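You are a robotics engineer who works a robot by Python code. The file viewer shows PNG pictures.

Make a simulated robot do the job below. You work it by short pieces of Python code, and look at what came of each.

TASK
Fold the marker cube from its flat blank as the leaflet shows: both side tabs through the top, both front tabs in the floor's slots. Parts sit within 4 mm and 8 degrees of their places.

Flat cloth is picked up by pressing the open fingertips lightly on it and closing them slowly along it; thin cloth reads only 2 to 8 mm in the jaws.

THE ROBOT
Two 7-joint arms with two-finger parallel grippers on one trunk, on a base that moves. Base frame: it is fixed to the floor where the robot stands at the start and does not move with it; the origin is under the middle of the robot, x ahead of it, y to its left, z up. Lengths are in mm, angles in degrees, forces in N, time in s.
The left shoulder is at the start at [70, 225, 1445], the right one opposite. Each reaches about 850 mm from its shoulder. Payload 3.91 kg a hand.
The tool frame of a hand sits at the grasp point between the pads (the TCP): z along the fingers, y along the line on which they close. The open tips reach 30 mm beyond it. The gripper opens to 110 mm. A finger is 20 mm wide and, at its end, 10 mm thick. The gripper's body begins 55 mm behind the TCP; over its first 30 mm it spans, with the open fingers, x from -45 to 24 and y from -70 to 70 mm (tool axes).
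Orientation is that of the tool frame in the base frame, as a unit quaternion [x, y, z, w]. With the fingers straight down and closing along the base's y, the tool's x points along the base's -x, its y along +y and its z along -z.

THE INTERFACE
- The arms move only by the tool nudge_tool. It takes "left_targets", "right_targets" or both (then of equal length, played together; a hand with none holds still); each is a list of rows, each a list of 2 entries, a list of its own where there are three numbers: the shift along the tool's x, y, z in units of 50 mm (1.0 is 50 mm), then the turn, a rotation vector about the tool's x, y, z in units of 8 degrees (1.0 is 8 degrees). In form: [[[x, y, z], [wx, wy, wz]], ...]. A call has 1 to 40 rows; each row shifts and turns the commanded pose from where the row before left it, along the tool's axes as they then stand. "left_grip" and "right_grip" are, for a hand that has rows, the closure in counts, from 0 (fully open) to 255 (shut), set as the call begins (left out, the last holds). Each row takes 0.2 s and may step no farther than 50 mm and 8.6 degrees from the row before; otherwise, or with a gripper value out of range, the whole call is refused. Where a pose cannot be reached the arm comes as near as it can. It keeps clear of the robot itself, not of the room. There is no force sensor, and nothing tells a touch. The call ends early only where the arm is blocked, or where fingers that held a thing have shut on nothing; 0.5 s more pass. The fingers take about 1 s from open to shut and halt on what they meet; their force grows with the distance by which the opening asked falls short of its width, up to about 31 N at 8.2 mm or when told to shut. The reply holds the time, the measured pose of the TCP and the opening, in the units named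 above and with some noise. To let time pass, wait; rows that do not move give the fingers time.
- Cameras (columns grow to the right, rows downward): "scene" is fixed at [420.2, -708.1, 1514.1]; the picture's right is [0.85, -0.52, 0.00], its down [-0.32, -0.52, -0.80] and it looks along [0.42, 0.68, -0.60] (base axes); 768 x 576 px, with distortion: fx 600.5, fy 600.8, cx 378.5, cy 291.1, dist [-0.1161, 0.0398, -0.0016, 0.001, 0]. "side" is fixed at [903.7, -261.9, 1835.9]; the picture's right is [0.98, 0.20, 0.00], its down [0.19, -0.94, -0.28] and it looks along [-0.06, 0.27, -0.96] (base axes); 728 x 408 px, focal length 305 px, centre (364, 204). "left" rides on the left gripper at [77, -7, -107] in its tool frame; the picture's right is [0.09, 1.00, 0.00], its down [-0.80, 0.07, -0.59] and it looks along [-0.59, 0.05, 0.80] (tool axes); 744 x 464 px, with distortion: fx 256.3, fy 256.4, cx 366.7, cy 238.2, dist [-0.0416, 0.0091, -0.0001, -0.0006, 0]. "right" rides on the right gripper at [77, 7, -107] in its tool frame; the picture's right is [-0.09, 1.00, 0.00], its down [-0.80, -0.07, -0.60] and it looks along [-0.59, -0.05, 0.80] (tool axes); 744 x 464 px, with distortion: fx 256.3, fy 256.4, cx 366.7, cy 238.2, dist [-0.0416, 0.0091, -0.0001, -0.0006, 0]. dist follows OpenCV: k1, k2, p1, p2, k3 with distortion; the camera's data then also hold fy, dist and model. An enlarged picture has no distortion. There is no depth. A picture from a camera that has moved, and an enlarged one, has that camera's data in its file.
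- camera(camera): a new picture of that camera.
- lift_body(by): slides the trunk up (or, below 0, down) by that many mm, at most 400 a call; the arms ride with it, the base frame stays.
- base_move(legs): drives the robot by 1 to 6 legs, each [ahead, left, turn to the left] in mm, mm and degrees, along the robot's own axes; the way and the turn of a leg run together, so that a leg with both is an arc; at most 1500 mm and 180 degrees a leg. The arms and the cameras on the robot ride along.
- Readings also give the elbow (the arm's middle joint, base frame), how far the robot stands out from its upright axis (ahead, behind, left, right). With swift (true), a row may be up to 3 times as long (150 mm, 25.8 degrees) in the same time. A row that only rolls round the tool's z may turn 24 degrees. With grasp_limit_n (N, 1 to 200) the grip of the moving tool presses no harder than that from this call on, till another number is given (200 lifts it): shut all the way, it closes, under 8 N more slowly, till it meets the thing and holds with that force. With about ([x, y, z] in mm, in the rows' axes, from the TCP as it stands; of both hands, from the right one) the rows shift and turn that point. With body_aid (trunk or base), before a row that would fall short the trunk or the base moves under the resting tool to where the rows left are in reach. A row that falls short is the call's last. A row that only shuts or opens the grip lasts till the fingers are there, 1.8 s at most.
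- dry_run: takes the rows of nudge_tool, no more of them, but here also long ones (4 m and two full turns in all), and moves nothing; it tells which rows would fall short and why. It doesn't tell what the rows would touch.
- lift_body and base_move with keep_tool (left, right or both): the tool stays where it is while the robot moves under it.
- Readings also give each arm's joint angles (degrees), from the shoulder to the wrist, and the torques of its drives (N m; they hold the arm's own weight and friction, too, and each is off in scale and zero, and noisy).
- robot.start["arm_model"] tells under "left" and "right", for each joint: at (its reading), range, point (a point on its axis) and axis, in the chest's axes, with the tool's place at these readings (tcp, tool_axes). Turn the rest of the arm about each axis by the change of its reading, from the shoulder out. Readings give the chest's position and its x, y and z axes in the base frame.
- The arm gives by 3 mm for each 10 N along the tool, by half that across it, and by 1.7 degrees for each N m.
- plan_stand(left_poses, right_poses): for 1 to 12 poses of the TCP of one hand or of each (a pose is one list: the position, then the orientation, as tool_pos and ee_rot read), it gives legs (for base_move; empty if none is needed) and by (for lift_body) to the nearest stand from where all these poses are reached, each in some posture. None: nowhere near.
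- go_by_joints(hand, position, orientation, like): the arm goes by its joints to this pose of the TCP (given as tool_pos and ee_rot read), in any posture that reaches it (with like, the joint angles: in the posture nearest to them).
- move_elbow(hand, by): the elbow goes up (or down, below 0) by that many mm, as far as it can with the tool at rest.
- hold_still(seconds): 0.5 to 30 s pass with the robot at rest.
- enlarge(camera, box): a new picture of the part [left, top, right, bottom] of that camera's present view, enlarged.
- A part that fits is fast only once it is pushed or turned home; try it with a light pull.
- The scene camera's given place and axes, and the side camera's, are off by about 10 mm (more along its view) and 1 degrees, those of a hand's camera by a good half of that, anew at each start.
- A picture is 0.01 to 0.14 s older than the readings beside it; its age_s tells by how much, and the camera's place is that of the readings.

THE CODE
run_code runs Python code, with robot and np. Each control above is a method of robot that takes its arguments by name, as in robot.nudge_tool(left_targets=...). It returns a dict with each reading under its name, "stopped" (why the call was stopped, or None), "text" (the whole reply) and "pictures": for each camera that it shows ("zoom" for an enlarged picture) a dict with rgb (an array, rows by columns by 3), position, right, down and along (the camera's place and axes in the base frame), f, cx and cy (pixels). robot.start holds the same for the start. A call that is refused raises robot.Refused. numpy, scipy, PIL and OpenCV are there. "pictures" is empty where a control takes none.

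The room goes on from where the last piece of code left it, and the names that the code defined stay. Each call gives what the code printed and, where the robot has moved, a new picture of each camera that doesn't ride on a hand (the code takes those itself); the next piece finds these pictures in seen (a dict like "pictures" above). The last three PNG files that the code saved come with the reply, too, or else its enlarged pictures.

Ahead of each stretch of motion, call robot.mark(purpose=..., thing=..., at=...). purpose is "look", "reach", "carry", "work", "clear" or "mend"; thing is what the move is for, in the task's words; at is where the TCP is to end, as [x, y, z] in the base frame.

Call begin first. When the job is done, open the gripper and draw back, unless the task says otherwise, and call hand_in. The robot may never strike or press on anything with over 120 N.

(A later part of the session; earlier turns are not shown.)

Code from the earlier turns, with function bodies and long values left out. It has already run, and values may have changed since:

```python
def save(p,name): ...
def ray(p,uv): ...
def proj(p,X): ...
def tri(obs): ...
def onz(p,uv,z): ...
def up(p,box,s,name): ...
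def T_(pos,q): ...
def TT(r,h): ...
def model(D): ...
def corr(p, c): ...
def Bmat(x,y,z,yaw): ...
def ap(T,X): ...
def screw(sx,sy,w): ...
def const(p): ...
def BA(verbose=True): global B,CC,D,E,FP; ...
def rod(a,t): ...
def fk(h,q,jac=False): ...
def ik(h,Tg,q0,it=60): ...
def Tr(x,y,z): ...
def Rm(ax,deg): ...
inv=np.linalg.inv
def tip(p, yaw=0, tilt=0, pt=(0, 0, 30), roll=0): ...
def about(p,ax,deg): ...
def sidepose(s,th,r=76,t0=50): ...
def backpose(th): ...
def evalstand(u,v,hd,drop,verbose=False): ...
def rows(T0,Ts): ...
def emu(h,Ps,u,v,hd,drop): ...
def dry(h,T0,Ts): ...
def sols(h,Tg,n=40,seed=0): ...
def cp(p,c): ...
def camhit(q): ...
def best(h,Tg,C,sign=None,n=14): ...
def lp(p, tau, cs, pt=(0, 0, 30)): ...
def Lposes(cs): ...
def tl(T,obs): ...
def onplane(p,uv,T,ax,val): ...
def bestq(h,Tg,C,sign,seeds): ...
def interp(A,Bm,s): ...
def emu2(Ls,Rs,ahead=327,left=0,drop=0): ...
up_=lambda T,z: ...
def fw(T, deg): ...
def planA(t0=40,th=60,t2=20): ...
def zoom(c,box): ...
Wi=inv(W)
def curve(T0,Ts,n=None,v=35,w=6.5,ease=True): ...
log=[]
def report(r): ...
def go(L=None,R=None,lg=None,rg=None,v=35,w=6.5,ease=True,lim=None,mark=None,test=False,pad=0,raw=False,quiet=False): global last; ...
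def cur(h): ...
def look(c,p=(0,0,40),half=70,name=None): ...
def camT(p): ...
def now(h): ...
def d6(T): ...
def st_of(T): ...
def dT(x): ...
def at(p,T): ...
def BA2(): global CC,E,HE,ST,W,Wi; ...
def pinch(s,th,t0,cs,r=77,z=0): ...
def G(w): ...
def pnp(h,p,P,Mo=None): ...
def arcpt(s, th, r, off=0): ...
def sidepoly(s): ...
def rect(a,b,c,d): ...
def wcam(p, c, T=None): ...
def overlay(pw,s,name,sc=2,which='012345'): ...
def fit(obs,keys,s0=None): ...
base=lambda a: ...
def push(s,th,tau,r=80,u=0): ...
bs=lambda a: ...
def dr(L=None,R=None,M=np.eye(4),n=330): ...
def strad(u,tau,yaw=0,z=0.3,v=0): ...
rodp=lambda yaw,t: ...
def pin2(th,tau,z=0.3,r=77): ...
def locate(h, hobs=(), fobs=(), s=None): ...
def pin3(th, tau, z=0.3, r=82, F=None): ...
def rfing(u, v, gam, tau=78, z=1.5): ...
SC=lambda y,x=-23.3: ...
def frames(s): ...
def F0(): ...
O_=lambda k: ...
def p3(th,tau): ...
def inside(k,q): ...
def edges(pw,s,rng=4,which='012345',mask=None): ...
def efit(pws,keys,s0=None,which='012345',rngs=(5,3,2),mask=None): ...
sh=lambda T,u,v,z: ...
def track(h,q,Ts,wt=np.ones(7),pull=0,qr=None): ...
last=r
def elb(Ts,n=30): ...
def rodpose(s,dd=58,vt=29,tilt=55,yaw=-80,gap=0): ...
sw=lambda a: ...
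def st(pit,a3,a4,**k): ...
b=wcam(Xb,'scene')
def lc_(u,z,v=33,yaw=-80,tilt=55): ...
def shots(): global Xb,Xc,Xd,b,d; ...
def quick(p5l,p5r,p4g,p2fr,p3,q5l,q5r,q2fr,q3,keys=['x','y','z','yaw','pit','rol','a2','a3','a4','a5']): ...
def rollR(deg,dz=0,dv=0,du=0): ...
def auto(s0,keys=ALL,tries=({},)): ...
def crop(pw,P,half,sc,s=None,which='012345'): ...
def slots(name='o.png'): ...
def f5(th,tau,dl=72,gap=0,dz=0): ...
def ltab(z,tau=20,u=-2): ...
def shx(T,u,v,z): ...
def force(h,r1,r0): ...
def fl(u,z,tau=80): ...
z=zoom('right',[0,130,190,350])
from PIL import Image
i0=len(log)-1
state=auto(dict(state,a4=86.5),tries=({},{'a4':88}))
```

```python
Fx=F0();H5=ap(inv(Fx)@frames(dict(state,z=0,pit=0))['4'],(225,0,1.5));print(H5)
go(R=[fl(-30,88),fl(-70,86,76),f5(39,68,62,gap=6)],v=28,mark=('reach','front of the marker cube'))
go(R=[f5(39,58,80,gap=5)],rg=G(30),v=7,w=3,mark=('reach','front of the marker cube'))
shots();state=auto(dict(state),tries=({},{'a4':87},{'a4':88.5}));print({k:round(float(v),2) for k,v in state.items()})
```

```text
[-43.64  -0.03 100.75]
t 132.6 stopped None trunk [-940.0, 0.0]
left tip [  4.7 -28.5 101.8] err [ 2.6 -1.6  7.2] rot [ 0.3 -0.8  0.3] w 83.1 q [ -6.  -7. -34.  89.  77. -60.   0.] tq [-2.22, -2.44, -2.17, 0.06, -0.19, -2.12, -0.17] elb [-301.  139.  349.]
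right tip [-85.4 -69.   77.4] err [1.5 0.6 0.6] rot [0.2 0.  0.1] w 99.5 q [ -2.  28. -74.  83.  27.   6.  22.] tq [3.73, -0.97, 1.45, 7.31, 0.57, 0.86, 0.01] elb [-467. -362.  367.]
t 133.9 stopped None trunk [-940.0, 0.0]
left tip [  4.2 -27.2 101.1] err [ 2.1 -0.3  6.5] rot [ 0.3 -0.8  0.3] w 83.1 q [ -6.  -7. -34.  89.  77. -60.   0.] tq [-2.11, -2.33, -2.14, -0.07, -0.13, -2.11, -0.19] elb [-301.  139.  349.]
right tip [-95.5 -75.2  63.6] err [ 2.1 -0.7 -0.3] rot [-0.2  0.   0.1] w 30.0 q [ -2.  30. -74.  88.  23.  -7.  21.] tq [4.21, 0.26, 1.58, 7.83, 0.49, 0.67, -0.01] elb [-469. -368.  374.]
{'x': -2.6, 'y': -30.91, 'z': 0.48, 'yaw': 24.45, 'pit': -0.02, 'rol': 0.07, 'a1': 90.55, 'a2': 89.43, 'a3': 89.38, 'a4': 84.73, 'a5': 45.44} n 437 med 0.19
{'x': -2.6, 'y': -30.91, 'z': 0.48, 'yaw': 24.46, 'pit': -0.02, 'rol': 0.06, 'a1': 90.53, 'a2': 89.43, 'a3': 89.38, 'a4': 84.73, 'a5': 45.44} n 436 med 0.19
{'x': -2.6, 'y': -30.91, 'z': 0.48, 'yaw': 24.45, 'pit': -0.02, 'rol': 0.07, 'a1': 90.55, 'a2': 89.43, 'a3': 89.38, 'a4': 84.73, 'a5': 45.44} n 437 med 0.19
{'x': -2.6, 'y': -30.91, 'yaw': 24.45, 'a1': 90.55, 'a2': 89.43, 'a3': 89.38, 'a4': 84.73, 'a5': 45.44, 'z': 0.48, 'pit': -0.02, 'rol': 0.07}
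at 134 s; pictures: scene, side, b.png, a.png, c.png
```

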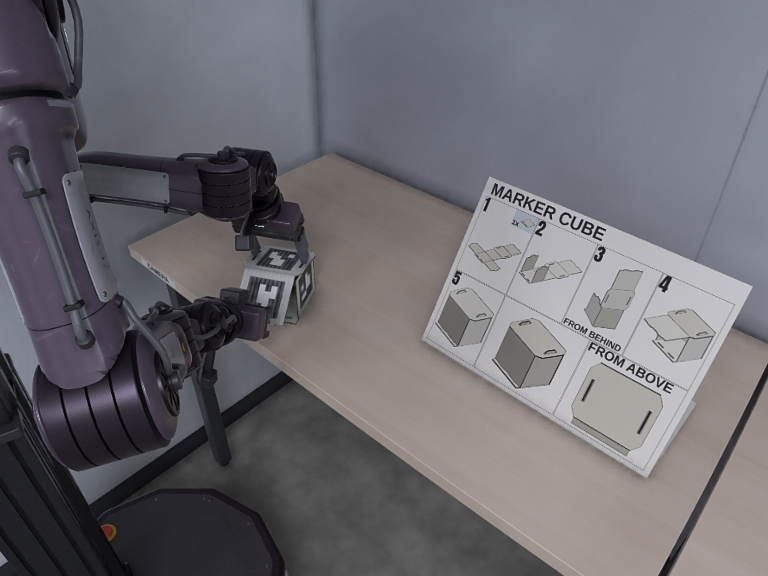

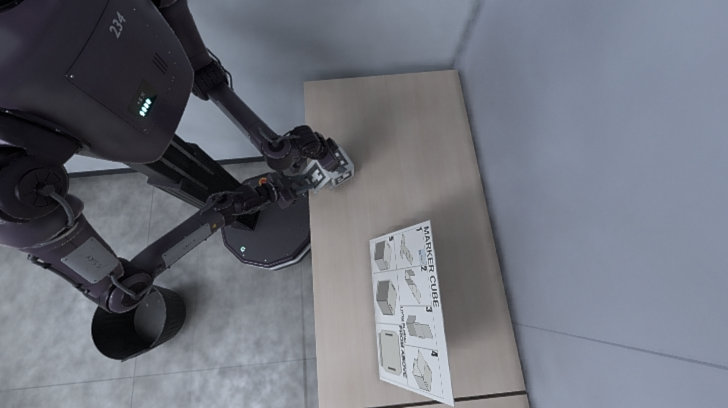

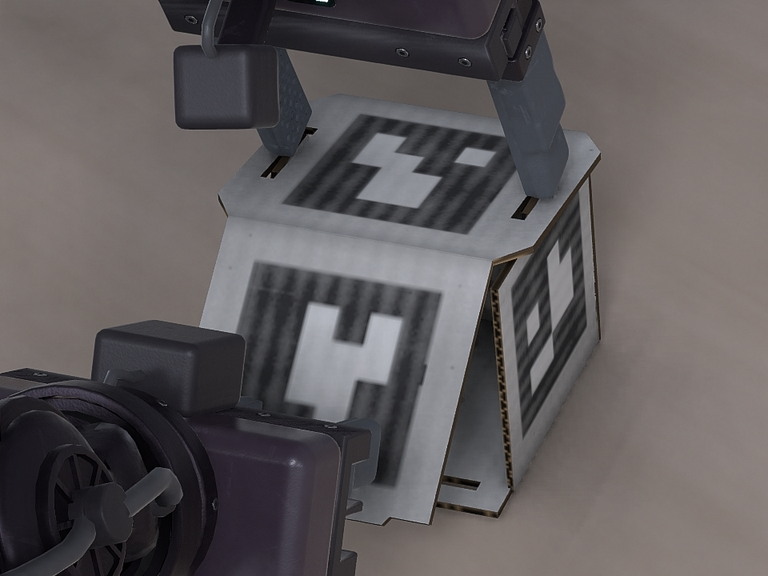

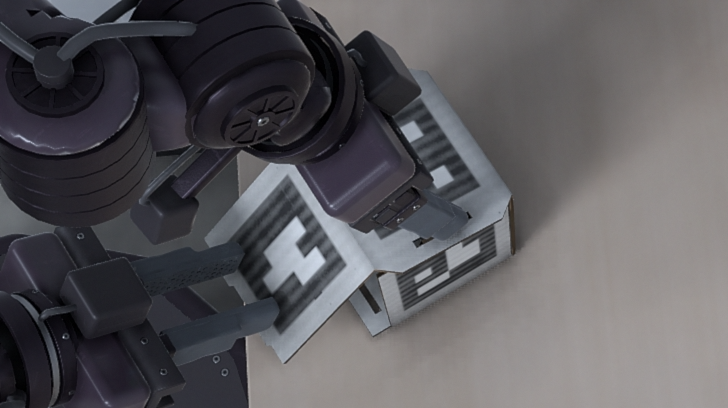

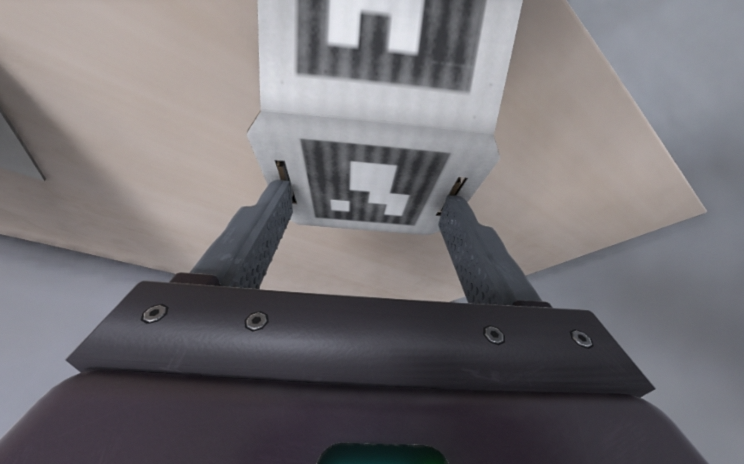

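```python
Fx=F0();H5=ap(inv(Fx)@frames(dict(state,z=0,pit=0))['4'],(225,0,1.5))
i0=len(log)-1
go(R=[f5(42,58,80),f5(50,60,79),f5(60,63,77),f5(69,67,75),f5(78,70,73)],v=16,mark=('work','front of the marker cube'))
shots();state=auto(dict(state,a5=84),tries=({},{'a4':87,'a5':82},{'a4':88.5,'a5':80},{'a5':86}));print({k:round(float(v),2) for k,v in state.items()})
F=frames(state);print(ap(inv(F['0'])@F['5'],(316.4,20,3)))
z=zoom('right',[220,100,520,290]);Image.fromarray(np.ascontiguousarray(z['rgb'][::-1,::-1])).save('c.png')
```

```text
t 135.4 stopped None trunk [-940.0, 0.0]
left tip [  4.2 -27.2 101.1] err [ 2.  -0.3  6.5] rot [ 0.3 -0.8  0.3] w 83.2 q [ -6.  -7. -34.  89.  77. -60.   0.] tq [-2.29, -2.23, -2.09, -0.05, -0.32, -2.12, -0.14] elb [-301.  139.  349.]
right tip [-55.4 -57.   40.5] err [ 1.2 -1.4  0.7] rot [0.1 0.1 0.1] w 30.0 q [  1.  18. -73.  66.  26.  13.  23.] tq [6.15, -3.33, 1.64, 7.74, 0.76, 1.1, 0.03] elb [-439. -315.  356.]
{'x': -2.83, 'y': -31.11, 'z': 0.36, 'yaw': 24.52, 'pit': 0.14, 'rol': 0.02, 'a1': 90.47, 'a2': 89.46, 'a3': 89.36, 'a4': 84.84, 'a5': 84.44} n 425 med 0.21
{'x': -2.83, 'y': -31.11, 'z': 0.36, 'yaw': 24.52, 'pit': 0.14, 'rol': 0.02, 'a1': 90.47, 'a2': 89.46, 'a3': 89.36, 'a4': 84.84, 'a5': 84.44} n 425 med 0.21
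{'x': -2.83, 'y': -31.11, 'z': 0.35, 'yaw': 24.52, 'pit': 0.14, 'rol': 0.02, 'a1': 90.47, 'a2': 89.46, 'a3': 89.36, 'a4': 84.84, 'a5': 84.44} n 424 med 0.21
{'x': -2.83, 'y': -31.11, 'z': 0.36, 'yaw': 24.52, 'pit': 0.14, 'rol': 0.02, 'a1': 90.47, 'a2': 89.46, 'a3': 89.36, 'a4': 84.84, 'a5': 84.44} n 425 med 0.21
{'x': -2.83, 'y': -31.11, 'yaw': 24.52, 'a1': 90.47, 'a2': 89.46, 'a3': 89.36, 'a4': 84.84, 'a5': 84.44, 'z': 0.36, 'pit': 0.14, 'rol': 0.02}
[-60.06  20.    10.68]
at 135 s; pictures: scene, side, b.png, a.png, c.png
```

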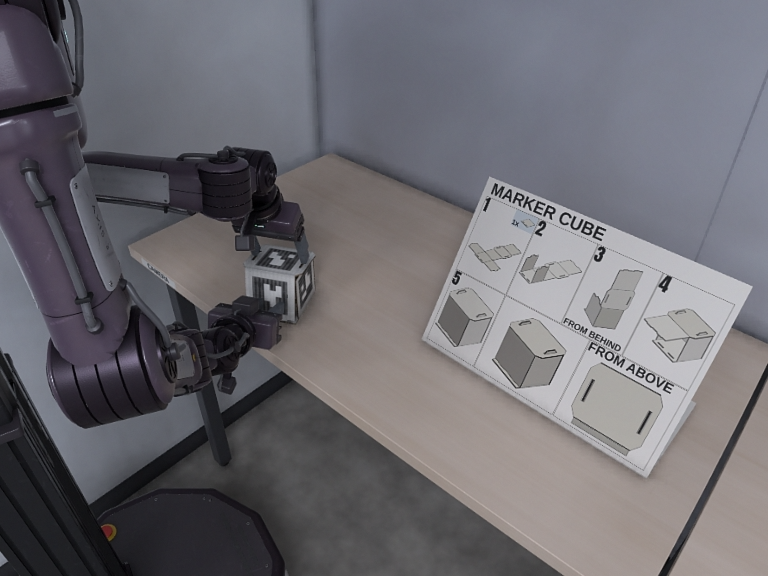

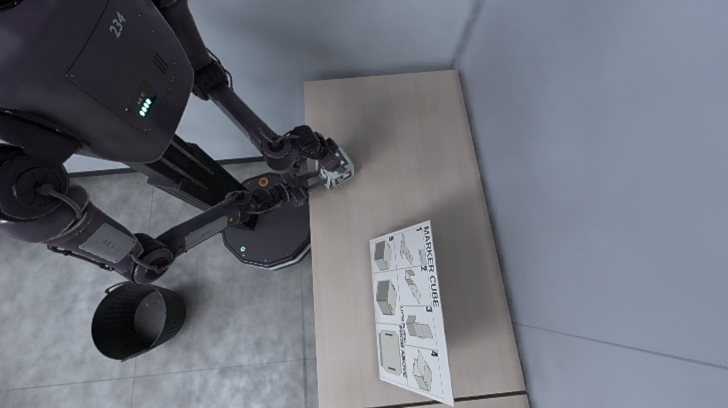

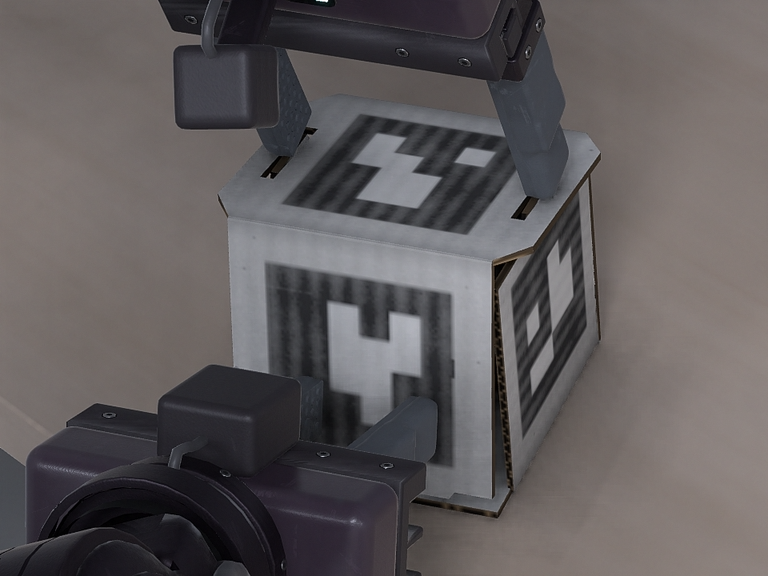

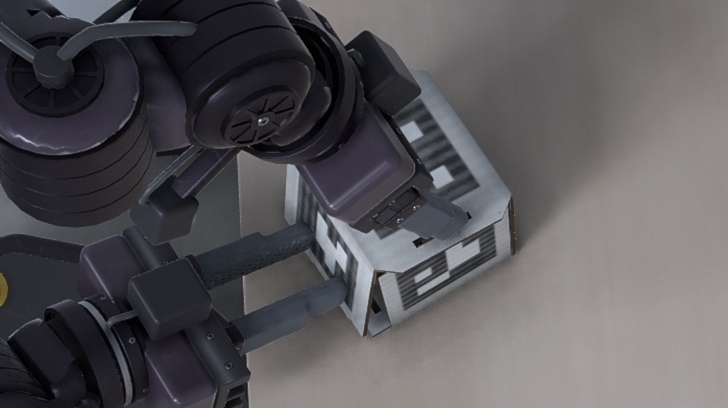

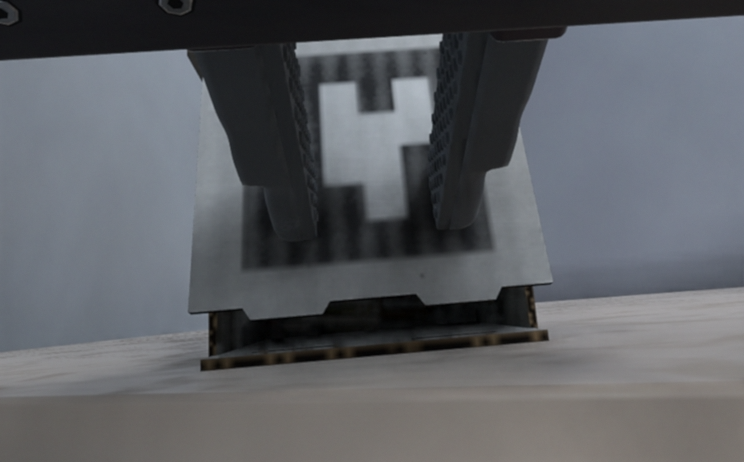

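```python
i0=len(log)-1
go(R=[f5(83,70,73),f5(88.5,70,73)],v=5,mark=('work','front of the marker cube'))
print(force('right',log[-1][0],log[i0][0]))
shots();state=auto(dict(state,a5=94.5),tries=({},{'a4':87,'a5':92},{'a3':90,'a5':94},{'a5':93}));print({k:round(float(v),2) for k,v in state.items()})
F=frames(state);print(ap(inv(F['0'])@F['5'],(316.4,20,3)))
z=zoom('right',[220,100,520,290]);Image.fromarray(np.ascontiguousarray(z['rgb'][::-1,::-1])).save('c.png')
```

```text
t 136.4 stopped None trunk [-940.0, 0.0]
left tip [  4.2 -27.2 101.1] err [ 2.  -0.3  6.5] rot [ 0.3 -0.8  0.3] w 83.2 q [ -6.  -7. -34.  89.  77. -60.   0.] tq [-2.41, -2.59, -2.28, -0.06, -0.24, -2.12, -0.16] elb [-301.  139.  349.]
right tip [-47.7 -52.9  39. ] err [ 0.2 -1.3  0.6] rot [-0.   0.1  0. ] w 30.0 q [  2.  16. -72.  65.  25.  13.  23.] tq [6.78, -3.52, 1.63, 7.13, 0.69, 0.89, -0.01] elb [-433. -313.  352.]
[ 1.91 -0.14 -1.89]
{'x': -2.81, 'y': -31.01, 'z': 0.23, 'yaw': 24.57, 'pit': 0.14, 'rol': 0.02, 'a1': 90.47, 'a2': 89.46, 'a3': 89.79, 'a4': 84.44, 'a5': 94.87} n 455 med 0.25
{'x': -2.8, 'y': -31.01, 'z': 0.23, 'yaw': 24.57, 'pit': 0.14, 'rol': 0.02, 'a1': 90.47, 'a2': 89.46, 'a3': 89.79, 'a4': 84.44, 'a5': 94.87} n 455 med 0.25
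{'x': -2.81, 'y': -31.01, 'z': 0.23, 'yaw': 24.57, 'pit': 0.14, 'rol': 0.02, 'a1': 90.47, 'a2': 89.46, 'a3': 89.79, 'a4': 84.44, 'a5': 94.87} n 455 med 0.25
{'x': -2.81, 'y': -31.01, 'z': 0.23, 'yaw': 24.57, 'pit': 0.14, 'rol': 0.02, 'a1': 90.47, 'a2': 89.46, 'a3': 89.79, 'a4': 84.44, 'a5': 94.87} n 455 med 0.25
{'x': -2.81, 'y': -31.01, 'yaw': 24.57, 'a1': 90.47, 'a2': 89.46, 'a3': 89.79, 'a4': 84.44, 'a5': 94.87, 'z': 0.23, 'pit': 0.14, 'rol': 0.02}
[-44.15  20.     9.14]
at 136 s; pictures: scene, side, b.png, a.png, c.png
```

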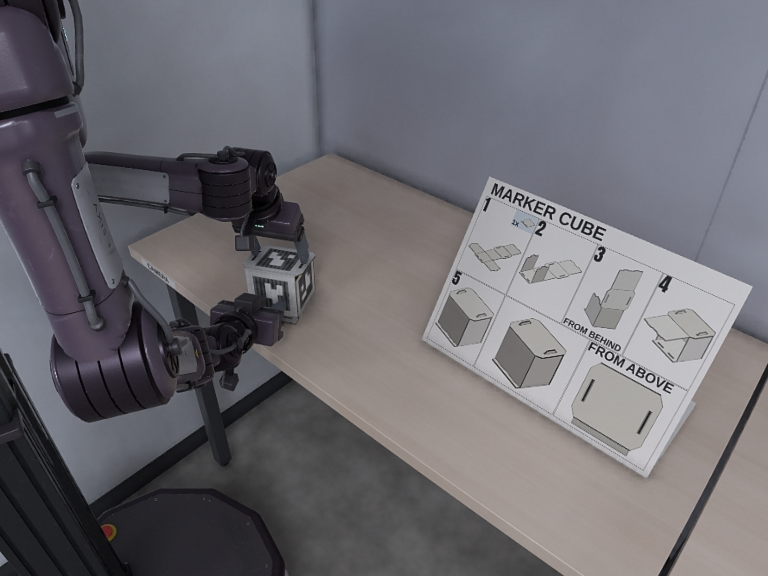

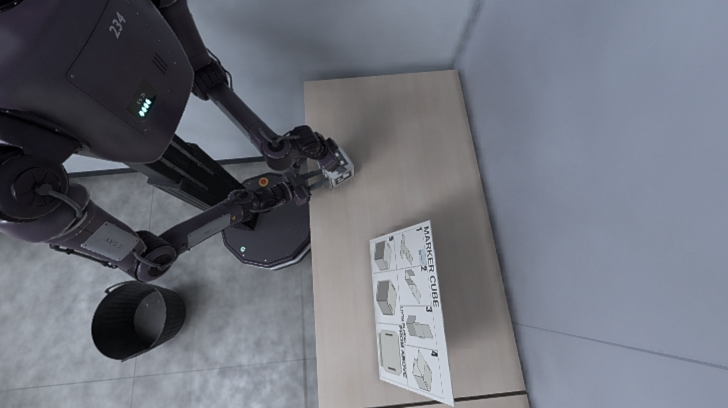

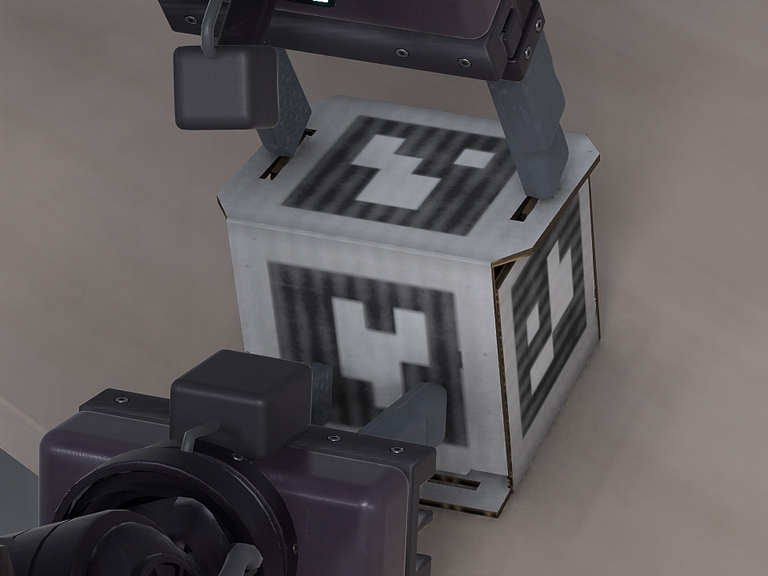

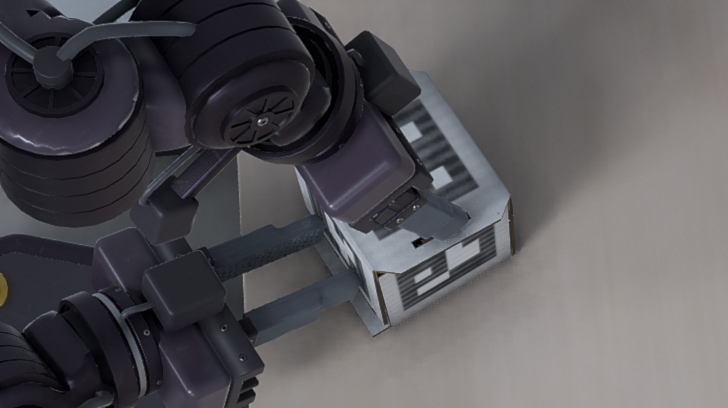

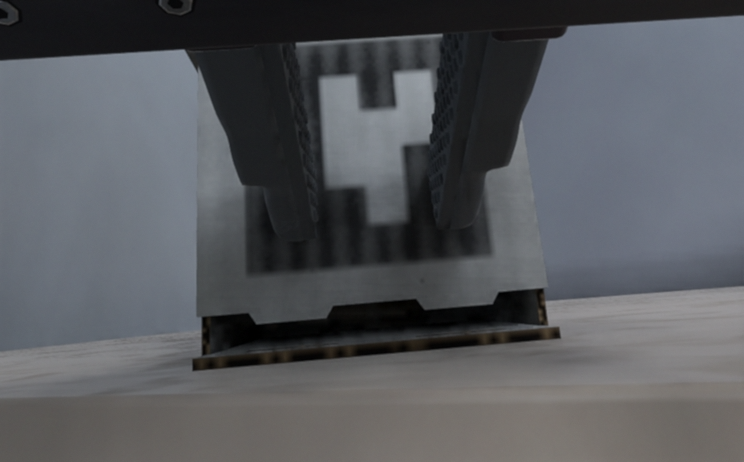

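```python
for k,v in list(globals().items()):
    if isinstance(v,dict) and set(v.keys())>= {'0','1','5'} and k not in('F',): print(k,{a:(np.array(x).round(1).tolist() if a in '015' else '') for a,x in v.items()})
pc=ap(Fx,(-5,-45,95));look('scene',pc,28,'a.png');look('side',pc,28,'b.png');look('scene',ap(Fx,(-46,-32,8)),28,'c.png')
```

```text
OUT {'0': [[-56.0, -45.0], [45.0, -45.0], [45.0, 45.0], [-56.0, 45.0]], '1': [[-43.099998474121094, 45.0], [-43.099998474121094, 133.10000610351562], [-17.0, 133.10000610351562], [-12.0, 142.10000610351562], [12.0, 142.10000610351562], [17.0, 133.10000610351562], [43.099998474121094, 133.10000610351562], [43.099998474121094, 45.0]], '2': '', '3': '', '4': '', '5': [[225.0, 46.5], [313.1000061035156, 46.5], [313.1000061035156, 33.0], [316.3999938964844, 31.200000762939453], [316.3999938964844, 13.0], [313.1000061035156, 11.0], [313.1000061035156, -11.0], [316.3999938964844, -13.0], [316.3999938964844, -31.200000762939453], [313.1000061035156, -33.0], [313.1000061035156, -46.5], [225.0, -46.5]]}
HOLE {'0': [[[-47.20000076293945, 9.899999618530273], [-42.79999923706055, 9.899999618530273], [-42.79999923706055, 34.20000076293945], [-47.20000076293945, 34.20000076293945]], [[-47.20000076293945, -34.20000076293945], [-42.79999923706055, -34.20000076293945], [-42.79999923706055, -9.899999618530273], [-47.20000076293945, -9.899999618530273]]], '1': [], '2': '', '3': '', '4': '', '5': []}
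at 136 s; pictures: a.png, b.png, c.png
```

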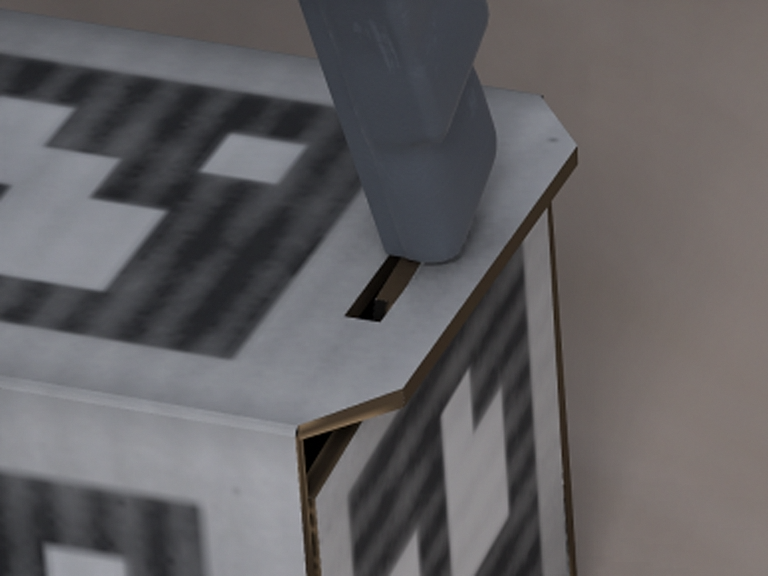

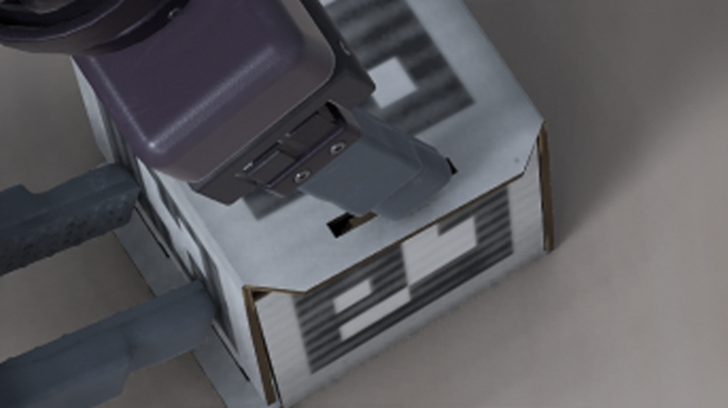

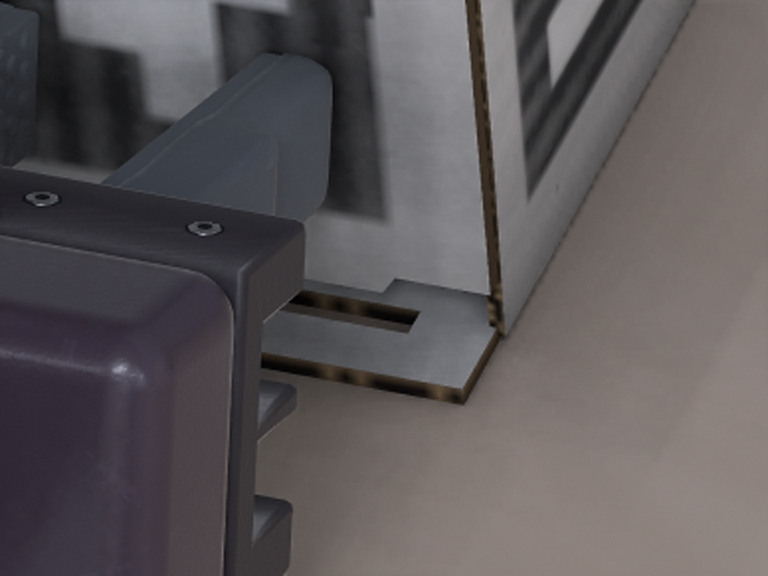

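```python
Fx=F0();R0=cur('right');i1=len(log)-1
go(L=[ltab(95,20,-5),ltab(95.3,20,-14),ltab(92.5,20,-25)],R=[shx(R0,.3,0,-.7),shx(R0,.5,0,-2),shx(R0,.5,0,-5)],v=4,mark=('work','top and front of the marker cube','left'))
print(force('right',log[-1][0],log[i0][0]),force('left',log[-1][0],log[i1][0]))
def chk(tries):
    global state
    shots();state=auto(dict(state),tries=tries);print({k:round(float(v),2) for k,v in state.items()})
    F=frames(state);print(ap(inv(F['0'])@F['5'],(316.4,20,3)))
    z=zoom('right',[220,100,520,290]);Image.fromarray(np.ascontiguousarray(z['rgb'][::-1,::-1])).save('c.png')
chk(({},{'a4':86.5,'a5':93},{'a4':88,'a5':92},{'a4':89.7,'a5':90.3}))
```

```text
t 138.7 stopped None trunk [-940.0, 0.0]
left tip [-14.  -35.2  98.6] err [3.  2.3 2.6] rot [ 0.4 -0.8  0.4] w 83.1 q [ -7.  -8. -36.  89.  79. -58.   1.] tq [-0.39, -5.0, -4.14, 2.97, -0.34, -1.83, -0.1] elb [-313.  138.  350.]
right tip [-45.  -51.9  32.5] err [ 2.5 -0.5 -0.8] rot [0.  0.2 0.2] w 30.1 q [  2.  15. -72.  63.  25.  14.  24.] tq [6.51, -4.42, 1.81, 7.47, 0.9, 0.96, -0.03] elb [-430. -302.  351.]
[ 2.14 -0.27 -1.22] [-3.11 -0.46 10.7 ]
{'x': -3.06, 'y': -32.77, 'z': -0.32, 'yaw': 23.35, 'pit': 0.62, 'rol': 0.2, 'a1': 91.07, 'a2': 90.4, 'a3': 91.25, 'a4': 83.1, 'a5': 97.13} n 218 med 0.3
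{'x': -2.08, 'y': -31.75, 'z': -1.79, 'yaw': 23.34, 'pit': 0.75, 'rol': 0.04, 'a1': 87.93, 'a2': 90.29, 'a3': 90.86, 'a4': 83.84, 'a5': 96.09} n 230 med 0.24
{'x': -8.32, 'y': -36.69, 'z': -2.98, 'yaw': 22.24, 'pit': 6.3, 'rol': -1.73, 'a1': 88.73, 'a2': 88.8, 'a3': 88.89, 'a4': 92.6, 'a5': 89.85} n 268 med 0.49
{'x': -2.21, 'y': -31.91, 'z': -1.61, 'yaw': 23.34, 'pit': 0.76, 'rol': 0.04, 'a1': 87.96, 'a2': 90.3, 'a3': 90.93, 'a4': 83.82, 'a5': 96.1} n 230 med 0.25
{'x': -8.32, 'y': -36.69, 'yaw': 22.24, 'a1': 88.73, 'a2': 88.8, 'a3': 88.89, 'a4': 92.6, 'a5': 89.85, 'z': -2.98, 'pit': 6.3, 'rol': -1.73}
[-39.58  20.    -2.21]
at 139 s; pictures: scene, side, b.png, a.png, c.png
```

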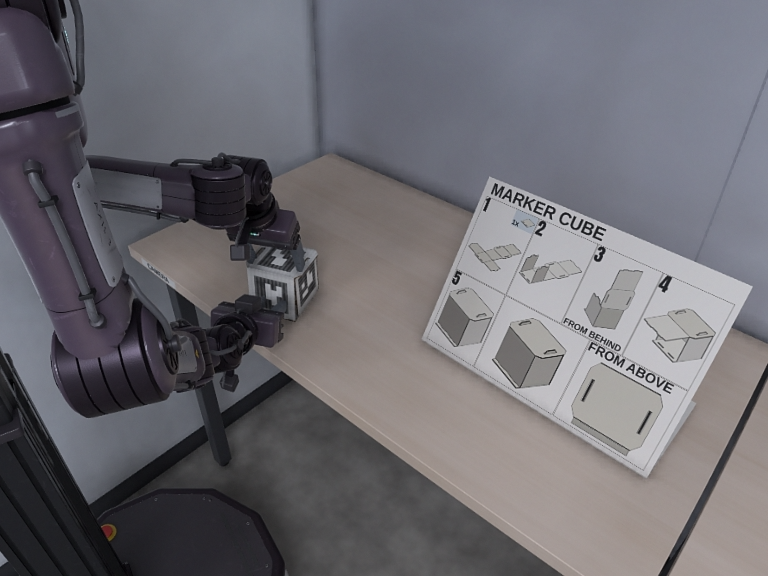

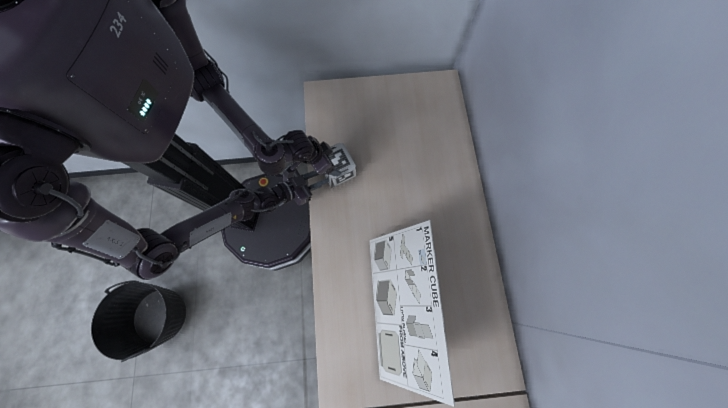

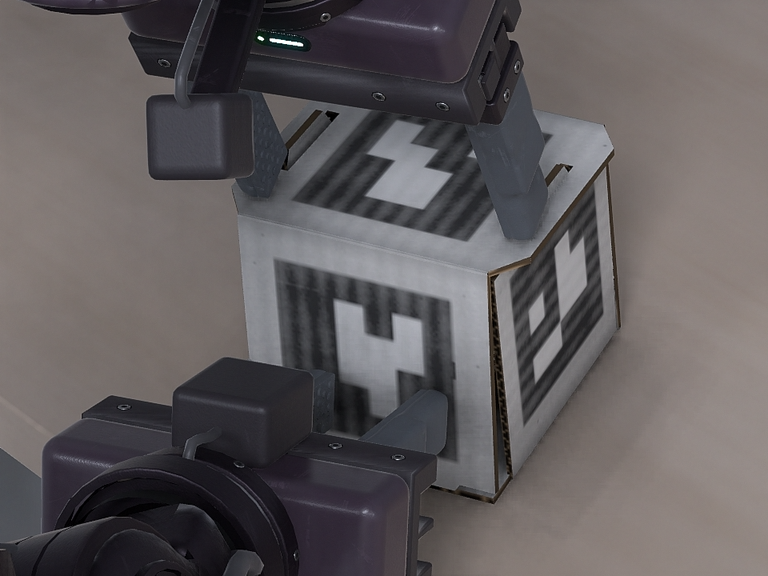

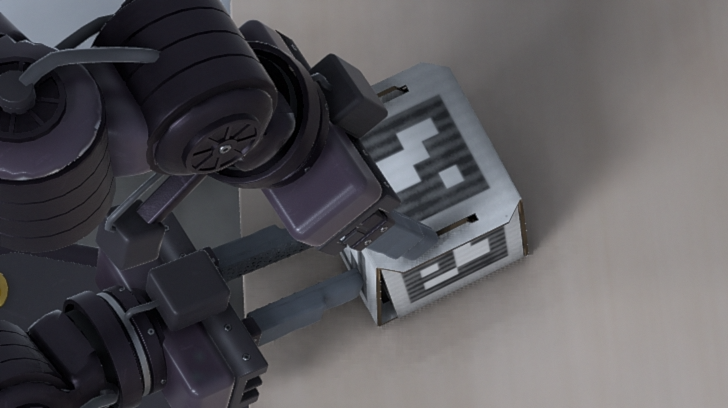

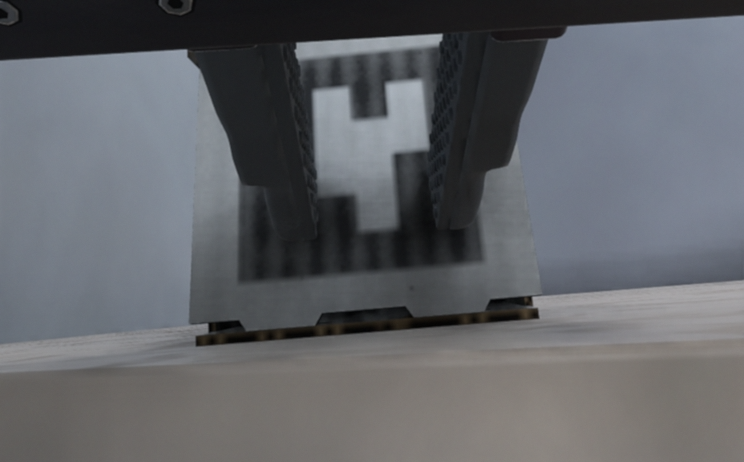

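```python
s0={'x': -2.81, 'y': -31.01, 'yaw': 24.57, 'a1': 90.47, 'a2': 89.46, 'a3': 89.6, 'a4': 88.3, 'a5': 85, 'z': 0.3, 'pit': 0.1, 'rol': 0.02}
import io,contextlib
tr=[dict(x=-2.8+du*.91-dv*.41,y=-31+du*.41+dv*.91,yaw=yw) for du in(6,8,10) for dv in(-1.5,1.5) for yw in(19,21.5)]
with contextlib.redirect_stdout(io.StringIO()) as so: state=auto(s0,tries=tr)
print(so.getvalue());print({k:round(float(v),2) for k,v in state.items()})
F=frames(state);print(ap(inv(F['0'])@F['5'],(316.4,20,3)))
overlay(b,state,'a.png',sc=1)
Fn=F0();print(ap(inv(Fn)@Wi@TT(last,'left'),[(10,41.5,30),(10,-41.5,30)]),ap(inv(Fn)@Wi@TT(last,'right'),[(-10,20,30),(-10,-20,30)]))
look('scene',ap(Fn,(-50,-32,8)),28,'b.png');look('scene',ap(Fn,(-25,-45,95)),28,'c.png')
```

```text
{'x': 7.44, 'y': -28.19, 'z': 2.99, 'yaw': 18.99, 'pit': -1.32, 'rol': -0.01, 'a1': 89.32, 'a2': 89.41, 'a3': 89.83, 'a4': 89.33, 'a5': 84.12} n 404 med 0.23
{'x': 7.44, 'y': -28.19, 'z': 2.99, 'yaw': 18.99, 'pit': -1.32, 'rol': -0.01, 'a1': 89.32, 'a2': 89.41, 'a3': 89.83, 'a4': 89.33, 'a5': 84.12} n 405 med 0.23
{'x': 7.13, 'y': -20.11, 'z': -2.16, 'yaw': 20.67, 'pit': -2.32, 'rol': 2.32, 'a1': 89.61, 'a2': 89.15, 'a3': 90.53, 'a4': 85.66, 'a5': 86.61} n 252 med 0.41
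{'x': 7.44, 'y': -28.19, 'z': 2.97, 'yaw': 18.99, 'pit': -1.31, 'rol': -0.02, 'a1': 89.31, 'a2': 89.41, 'a3': 89.83, 'a4': 89.32, 'a5': 84.13} n 405 med 0.23
{'x': 7.44, 'y': -28.19, 'z': 2.97, 'yaw': 18.99, 'pit': -1.31, 'rol': -0.02, 'a1': 89.32, 'a2': 89.41, 'a3': 89.84, 'a4': 89.33, 'a5': 84.13} n 407 med 0.23
{'x': 7.44, 'y': -28.2, 'z': 2.97, 'yaw': 18.99, 'pit': -1.31, 'rol': -0.02, 'a1': 89.32, 'a2': 89.41, 'a3': 89.84, 'a4': 89.33, 'a5': 84.12} n 406 med 0.23
{'x': 6.93, 'y': -20.36, 'z': 2.52, 'yaw': 20.63, 'pit': -2.43, 'rol': 3.62, 'a1': 90.53, 'a2': 89.81, 'a3': 90.54, 'a4': 85.22, 'a5': 87.37} n 283 med 0.41
{'x': 7.44, 'y': -28.2, 'z': 2.97, 'yaw': 18.99, 'pit': -1.31, 'rol': -0.02, 'a1': 89.32, 'a2': 89.41, 'a3': 89.84, 'a4': 89.33, 'a5': 84.13} n 408 med 0.23
{'x': 7.44, 'y': -28.2, 'z': 2.97, 'yaw': 18.99, 'pit': -1.31, 'rol': -0.02, 'a1': 89.32, 'a2': 89.41, 'a3': 89.84, 'a4': 89.32, 'a5': 84.13} n 408 med 0.23
{'x': 7.44, 'y': -28.19, 'z': 2.99, 'yaw': 18.99, 'pit': -1.32, 'rol': -0.01, 'a1': 89.32, 'a2': 89.41, 'a3': 89.83, 'a4': 89.33, 'a5': 84.12} n 404 med 0.23
{'x': 7.44, 'y': -28.19, 'z': 2.97, 'yaw': 18.99, 'pit': -1.31, 'rol': -0.02, 'a1': 89.32, 'a2': 89.41, 'a3': 89.84, 'a4': 89.33, 'a5': 84.13} n 407 med 0.23
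{'x': 7.44, 'y': -28.19, 'z': 2.97, 'yaw': 18.99, 'pit': -1.31, 'rol': -0.02, 'a1': 89.32, 'a2': 89.41, 'a3': 89.84, 'a4': 89.32, 'a5': 84.13} n 406 med 0.23

{'x': 7.44, 'y': -28.19, 'yaw': 18.99, 'a1': 89.32, 'a2': 89.41, 'a3': 89.83, 'a4': 89.33, 'a5': 84.12, 'z': 2.99, 'pit': -1.32, 'rol': -0.01}
[-53.93  20.     1.87]
[[-36.11  40.62  95.02]
 [-27.52 -41.94  94.97]] [[-55.82  14.87  41.96]
 [-51.88 -24.94  41.89]]
at 139 s; pictures: a.png, b.png, c.png
```

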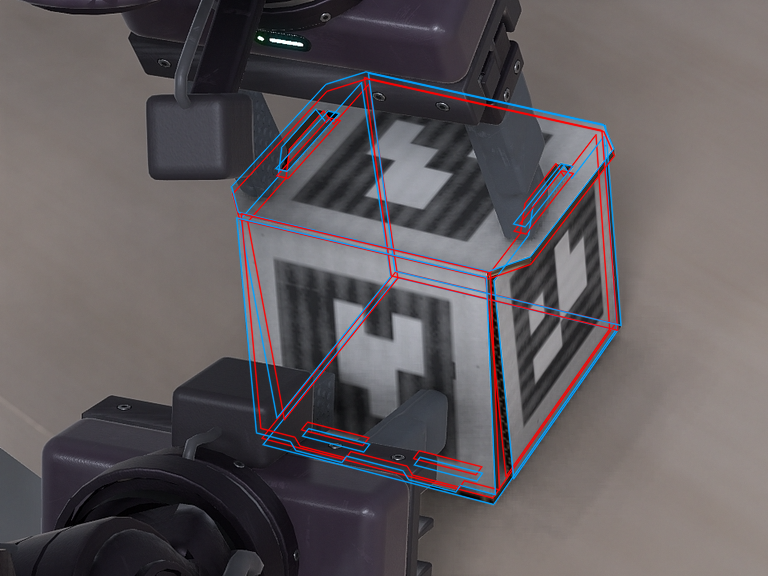

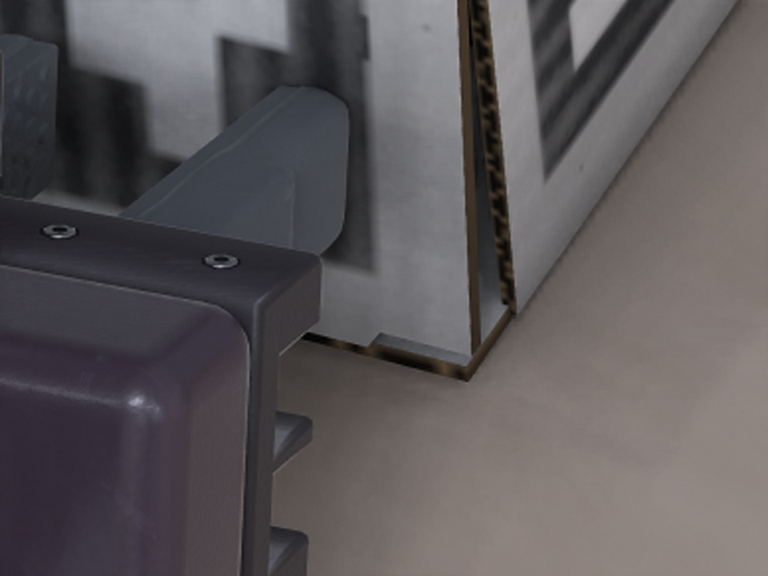

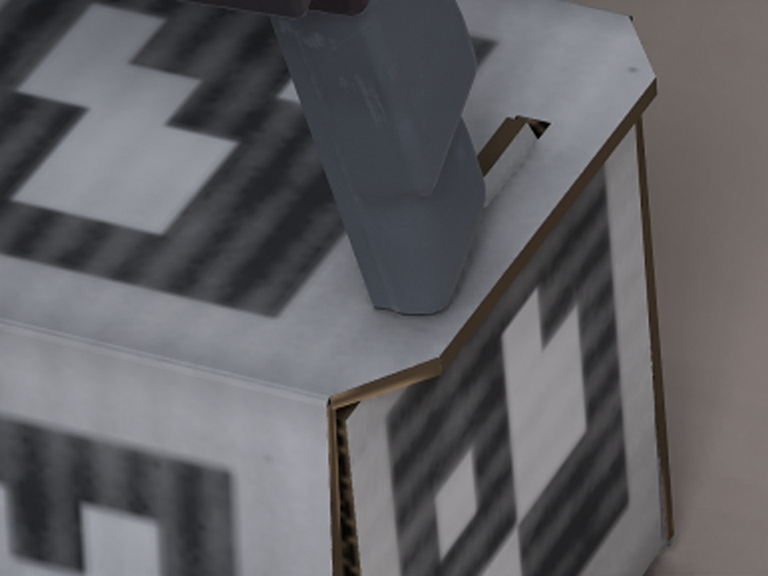

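```python
z=zoom('right',[290,125,450,185]);Image.fromarray(np.ascontiguousarray((np.clip(z['rgb'][::-1,::-1].astype(float)*2,0,255)).astype(np.uint8))).save('a.png')
z=zoom('right',[295,135,375,185]);Image.fromarray(np.ascontiguousarray((np.clip(z['rgb'][::-1,::-1].astype(float)*2,0,255)).astype(np.uint8))).save('b.png')
z=look('scene',ap(Fn,(-54,-38,4)),12);Image.fromarray(np.ascontiguousarray((np.clip(z['rgb'].astype(float)*1.6,0,255)).astype(np.uint8))).save('c.png')
for j in range(i1-3,len(log)): print(log[j][0]['clock'],log[j][0]['left_joint torques'],log[j][0]['right_joint torques'])
```

```text
132.6 [-2.22, -2.44, -2.17, 0.06, -0.19, -2.12, -0.17] [3.73, -0.97, 1.45, 7.31, 0.57, 0.86, 0.01]
133.9 [-2.11, -2.33, -2.14, -0.07, -0.13, -2.11, -0.19] [4.21, 0.26, 1.58, 7.83, 0.49, 0.67, -0.01]
135.4 [-2.29, -2.23, -2.09, -0.05, -0.32, -2.12, -0.14] [6.15, -3.33, 1.64, 7.74, 0.76, 1.1, 0.03]
136.4 [-2.41, -2.59, -2.28, -0.06, -0.24, -2.12, -0.16] [6.78, -3.52, 1.63, 7.13, 0.69, 0.89, -0.01]
138.7 [-0.39, -5.0, -4.14, 2.97, -0.34, -1.83, -0.1] [6.51, -4.42, 1.81, 7.47, 0.9, 0.96, -0.03]
at 139 s; pictures: a.png, b.png, c.png
```

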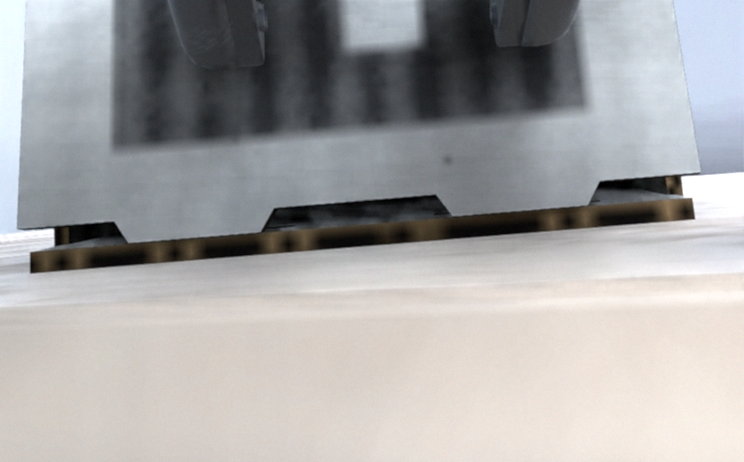

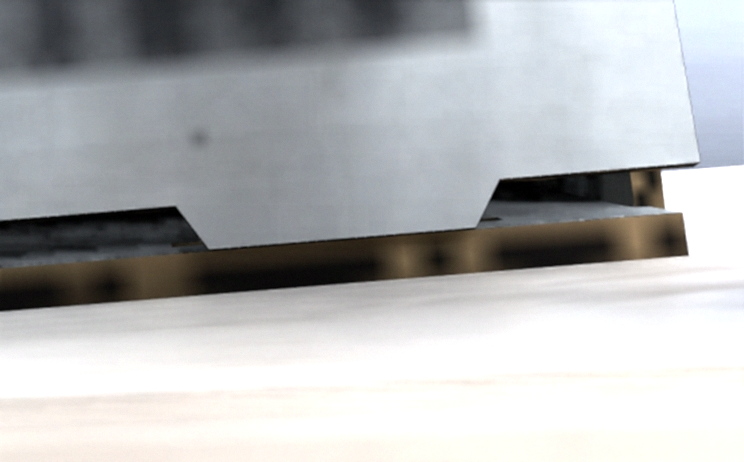

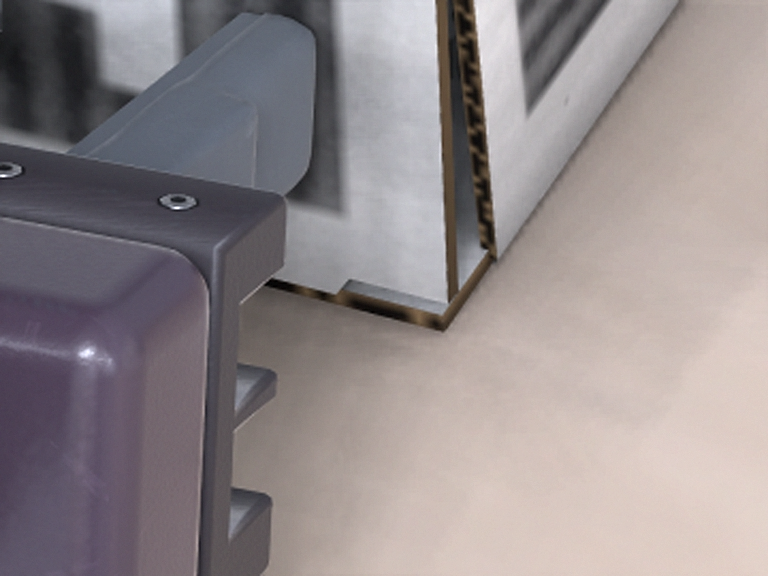

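```python
Fx=F0();L1=up_(cur('left'),-2.8)
go(L=[L1,L1,L1],R=[shx(cur('right'),0,0,-1),fl(-57,33,70),fl(-56.5,25.5,70)],v=7,mark=('mend','front of the marker cube','right'))
i2=len(log)-1
go(R=[fl(-49.5,26.5,70)],v=3,mark=('work','front tabs of the marker cube'))
print(force('right',log[-1][0],log[i2][0]),force('left',log[-1][0],log[i1][0]))
chk(({},{'a5':86.5},{'a5':87,'pit':0,'z':.4},{'x':10.5},{'x':10.5,'a5':86,'pit':-2.5,'z':5}))
```

```text
t 140.7 stopped None trunk [-940.0, 0.0]
left tip [-14.3 -36.2  99. ] err [2.7 1.3 5.8] rot [ 0.4 -0.8  0.5] w 83.1 q [ -7.  -8. -36.  88.  79. -58.   1.] tq [-1.0, -4.57, -3.7, 1.02, -0.95, -2.29, -0.1] elb [-315.  136.  350.]
right tip [-47.8 -49.6  15.6] err [ 1.4 -2.  -0.5] rot [-0.2 -0.1 -0. ] w 30.1 q [ -1.   9. -70.  55.  30.  17.  24.] tq [3.69, -3.29, 0.57, 6.88, 0.74, 0.86, -0.05] elb [-434. -269.  346.]
t 141.6 stopped None trunk [-940.0, 0.0]
left tip [-13.9 -36.   98.9] err [3.1 1.5 5.8] rot [ 0.7 -1.2  0.4] w 83.1 q [ -7.  -8. -36.  88.  78. -58.   1.] tq [-1.91, -5.2, -4.5, 0.91, -0.98, -2.75, -0.05] elb [-311.  134.  351.]
right tip [-46.3 -48.8  16.2] err [-3.7 -3.4 -0.9] rot [-0.1  0.   0.2] w 30.2 q [ -1.   9. -70.  55.  30.  17.  24.] tq [9.24, -7.32, 1.61, 8.22, 0.72, 0.96, -0.08] elb [-434. -269.  346.]
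[13.35  0.27 -4.64] [-3.39 -4.11  1.66]
{'x': 7.19, 'y': -28.54, 'z': 1.02, 'yaw': 19.13, 'pit': -0.26, 'rol': 0.03, 'a1': 89.27, 'a2': 89.43, 'a3': 89.92, 'a4': 89.13, 'a5': 84.05} n 405 med 0.19
{'x': 7.19, 'y': -28.54, 'z': 1.02, 'yaw': 19.13, 'pit': -0.26, 'rol': 0.03, 'a1': 89.27, 'a2': 89.43, 'a3': 89.92, 'a4': 89.13, 'a5': 84.05} n 405 med 0.19
{'x': 7.19, 'y': -28.54, 'z': 1.02, 'yaw': 19.13, 'pit': -0.26, 'rol': 0.04, 'a1': 89.26, 'a2': 89.44, 'a3': 89.92, 'a4': 89.1, 'a5': 84.07} n 406 med 0.19
{'x': 7.19, 'y': -28.54, 'z': 1.02, 'yaw': 19.13, 'pit': -0.25, 'rol': 0.03, 'a1': 89.26, 'a2': 89.44, 'a3': 89.93, 'a4': 89.1, 'a5': 84.08} n 406 med 0.19
{'x': 7.19, 'y': -28.54, 'z': 1.02, 'yaw': 19.13, 'pit': -0.26, 'rol': 0.04, 'a1': 89.26, 'a2': 89.44, 'a3': 89.92, 'a4': 89.1, 'a5': 84.07} n 406 med 0.19
{'x': 7.19, 'y': -28.54, 'yaw': 19.13, 'a1': 89.27, 'a2': 89.43, 'a3': 89.92, 'a4': 89.13, 'a5': 84.05, 'z': 1.02, 'pit': -0.26, 'rol': 0.03}
[-54.36  20.     2.08]
at 142 s; pictures: scene, side, b.png, a.png, c.png
```

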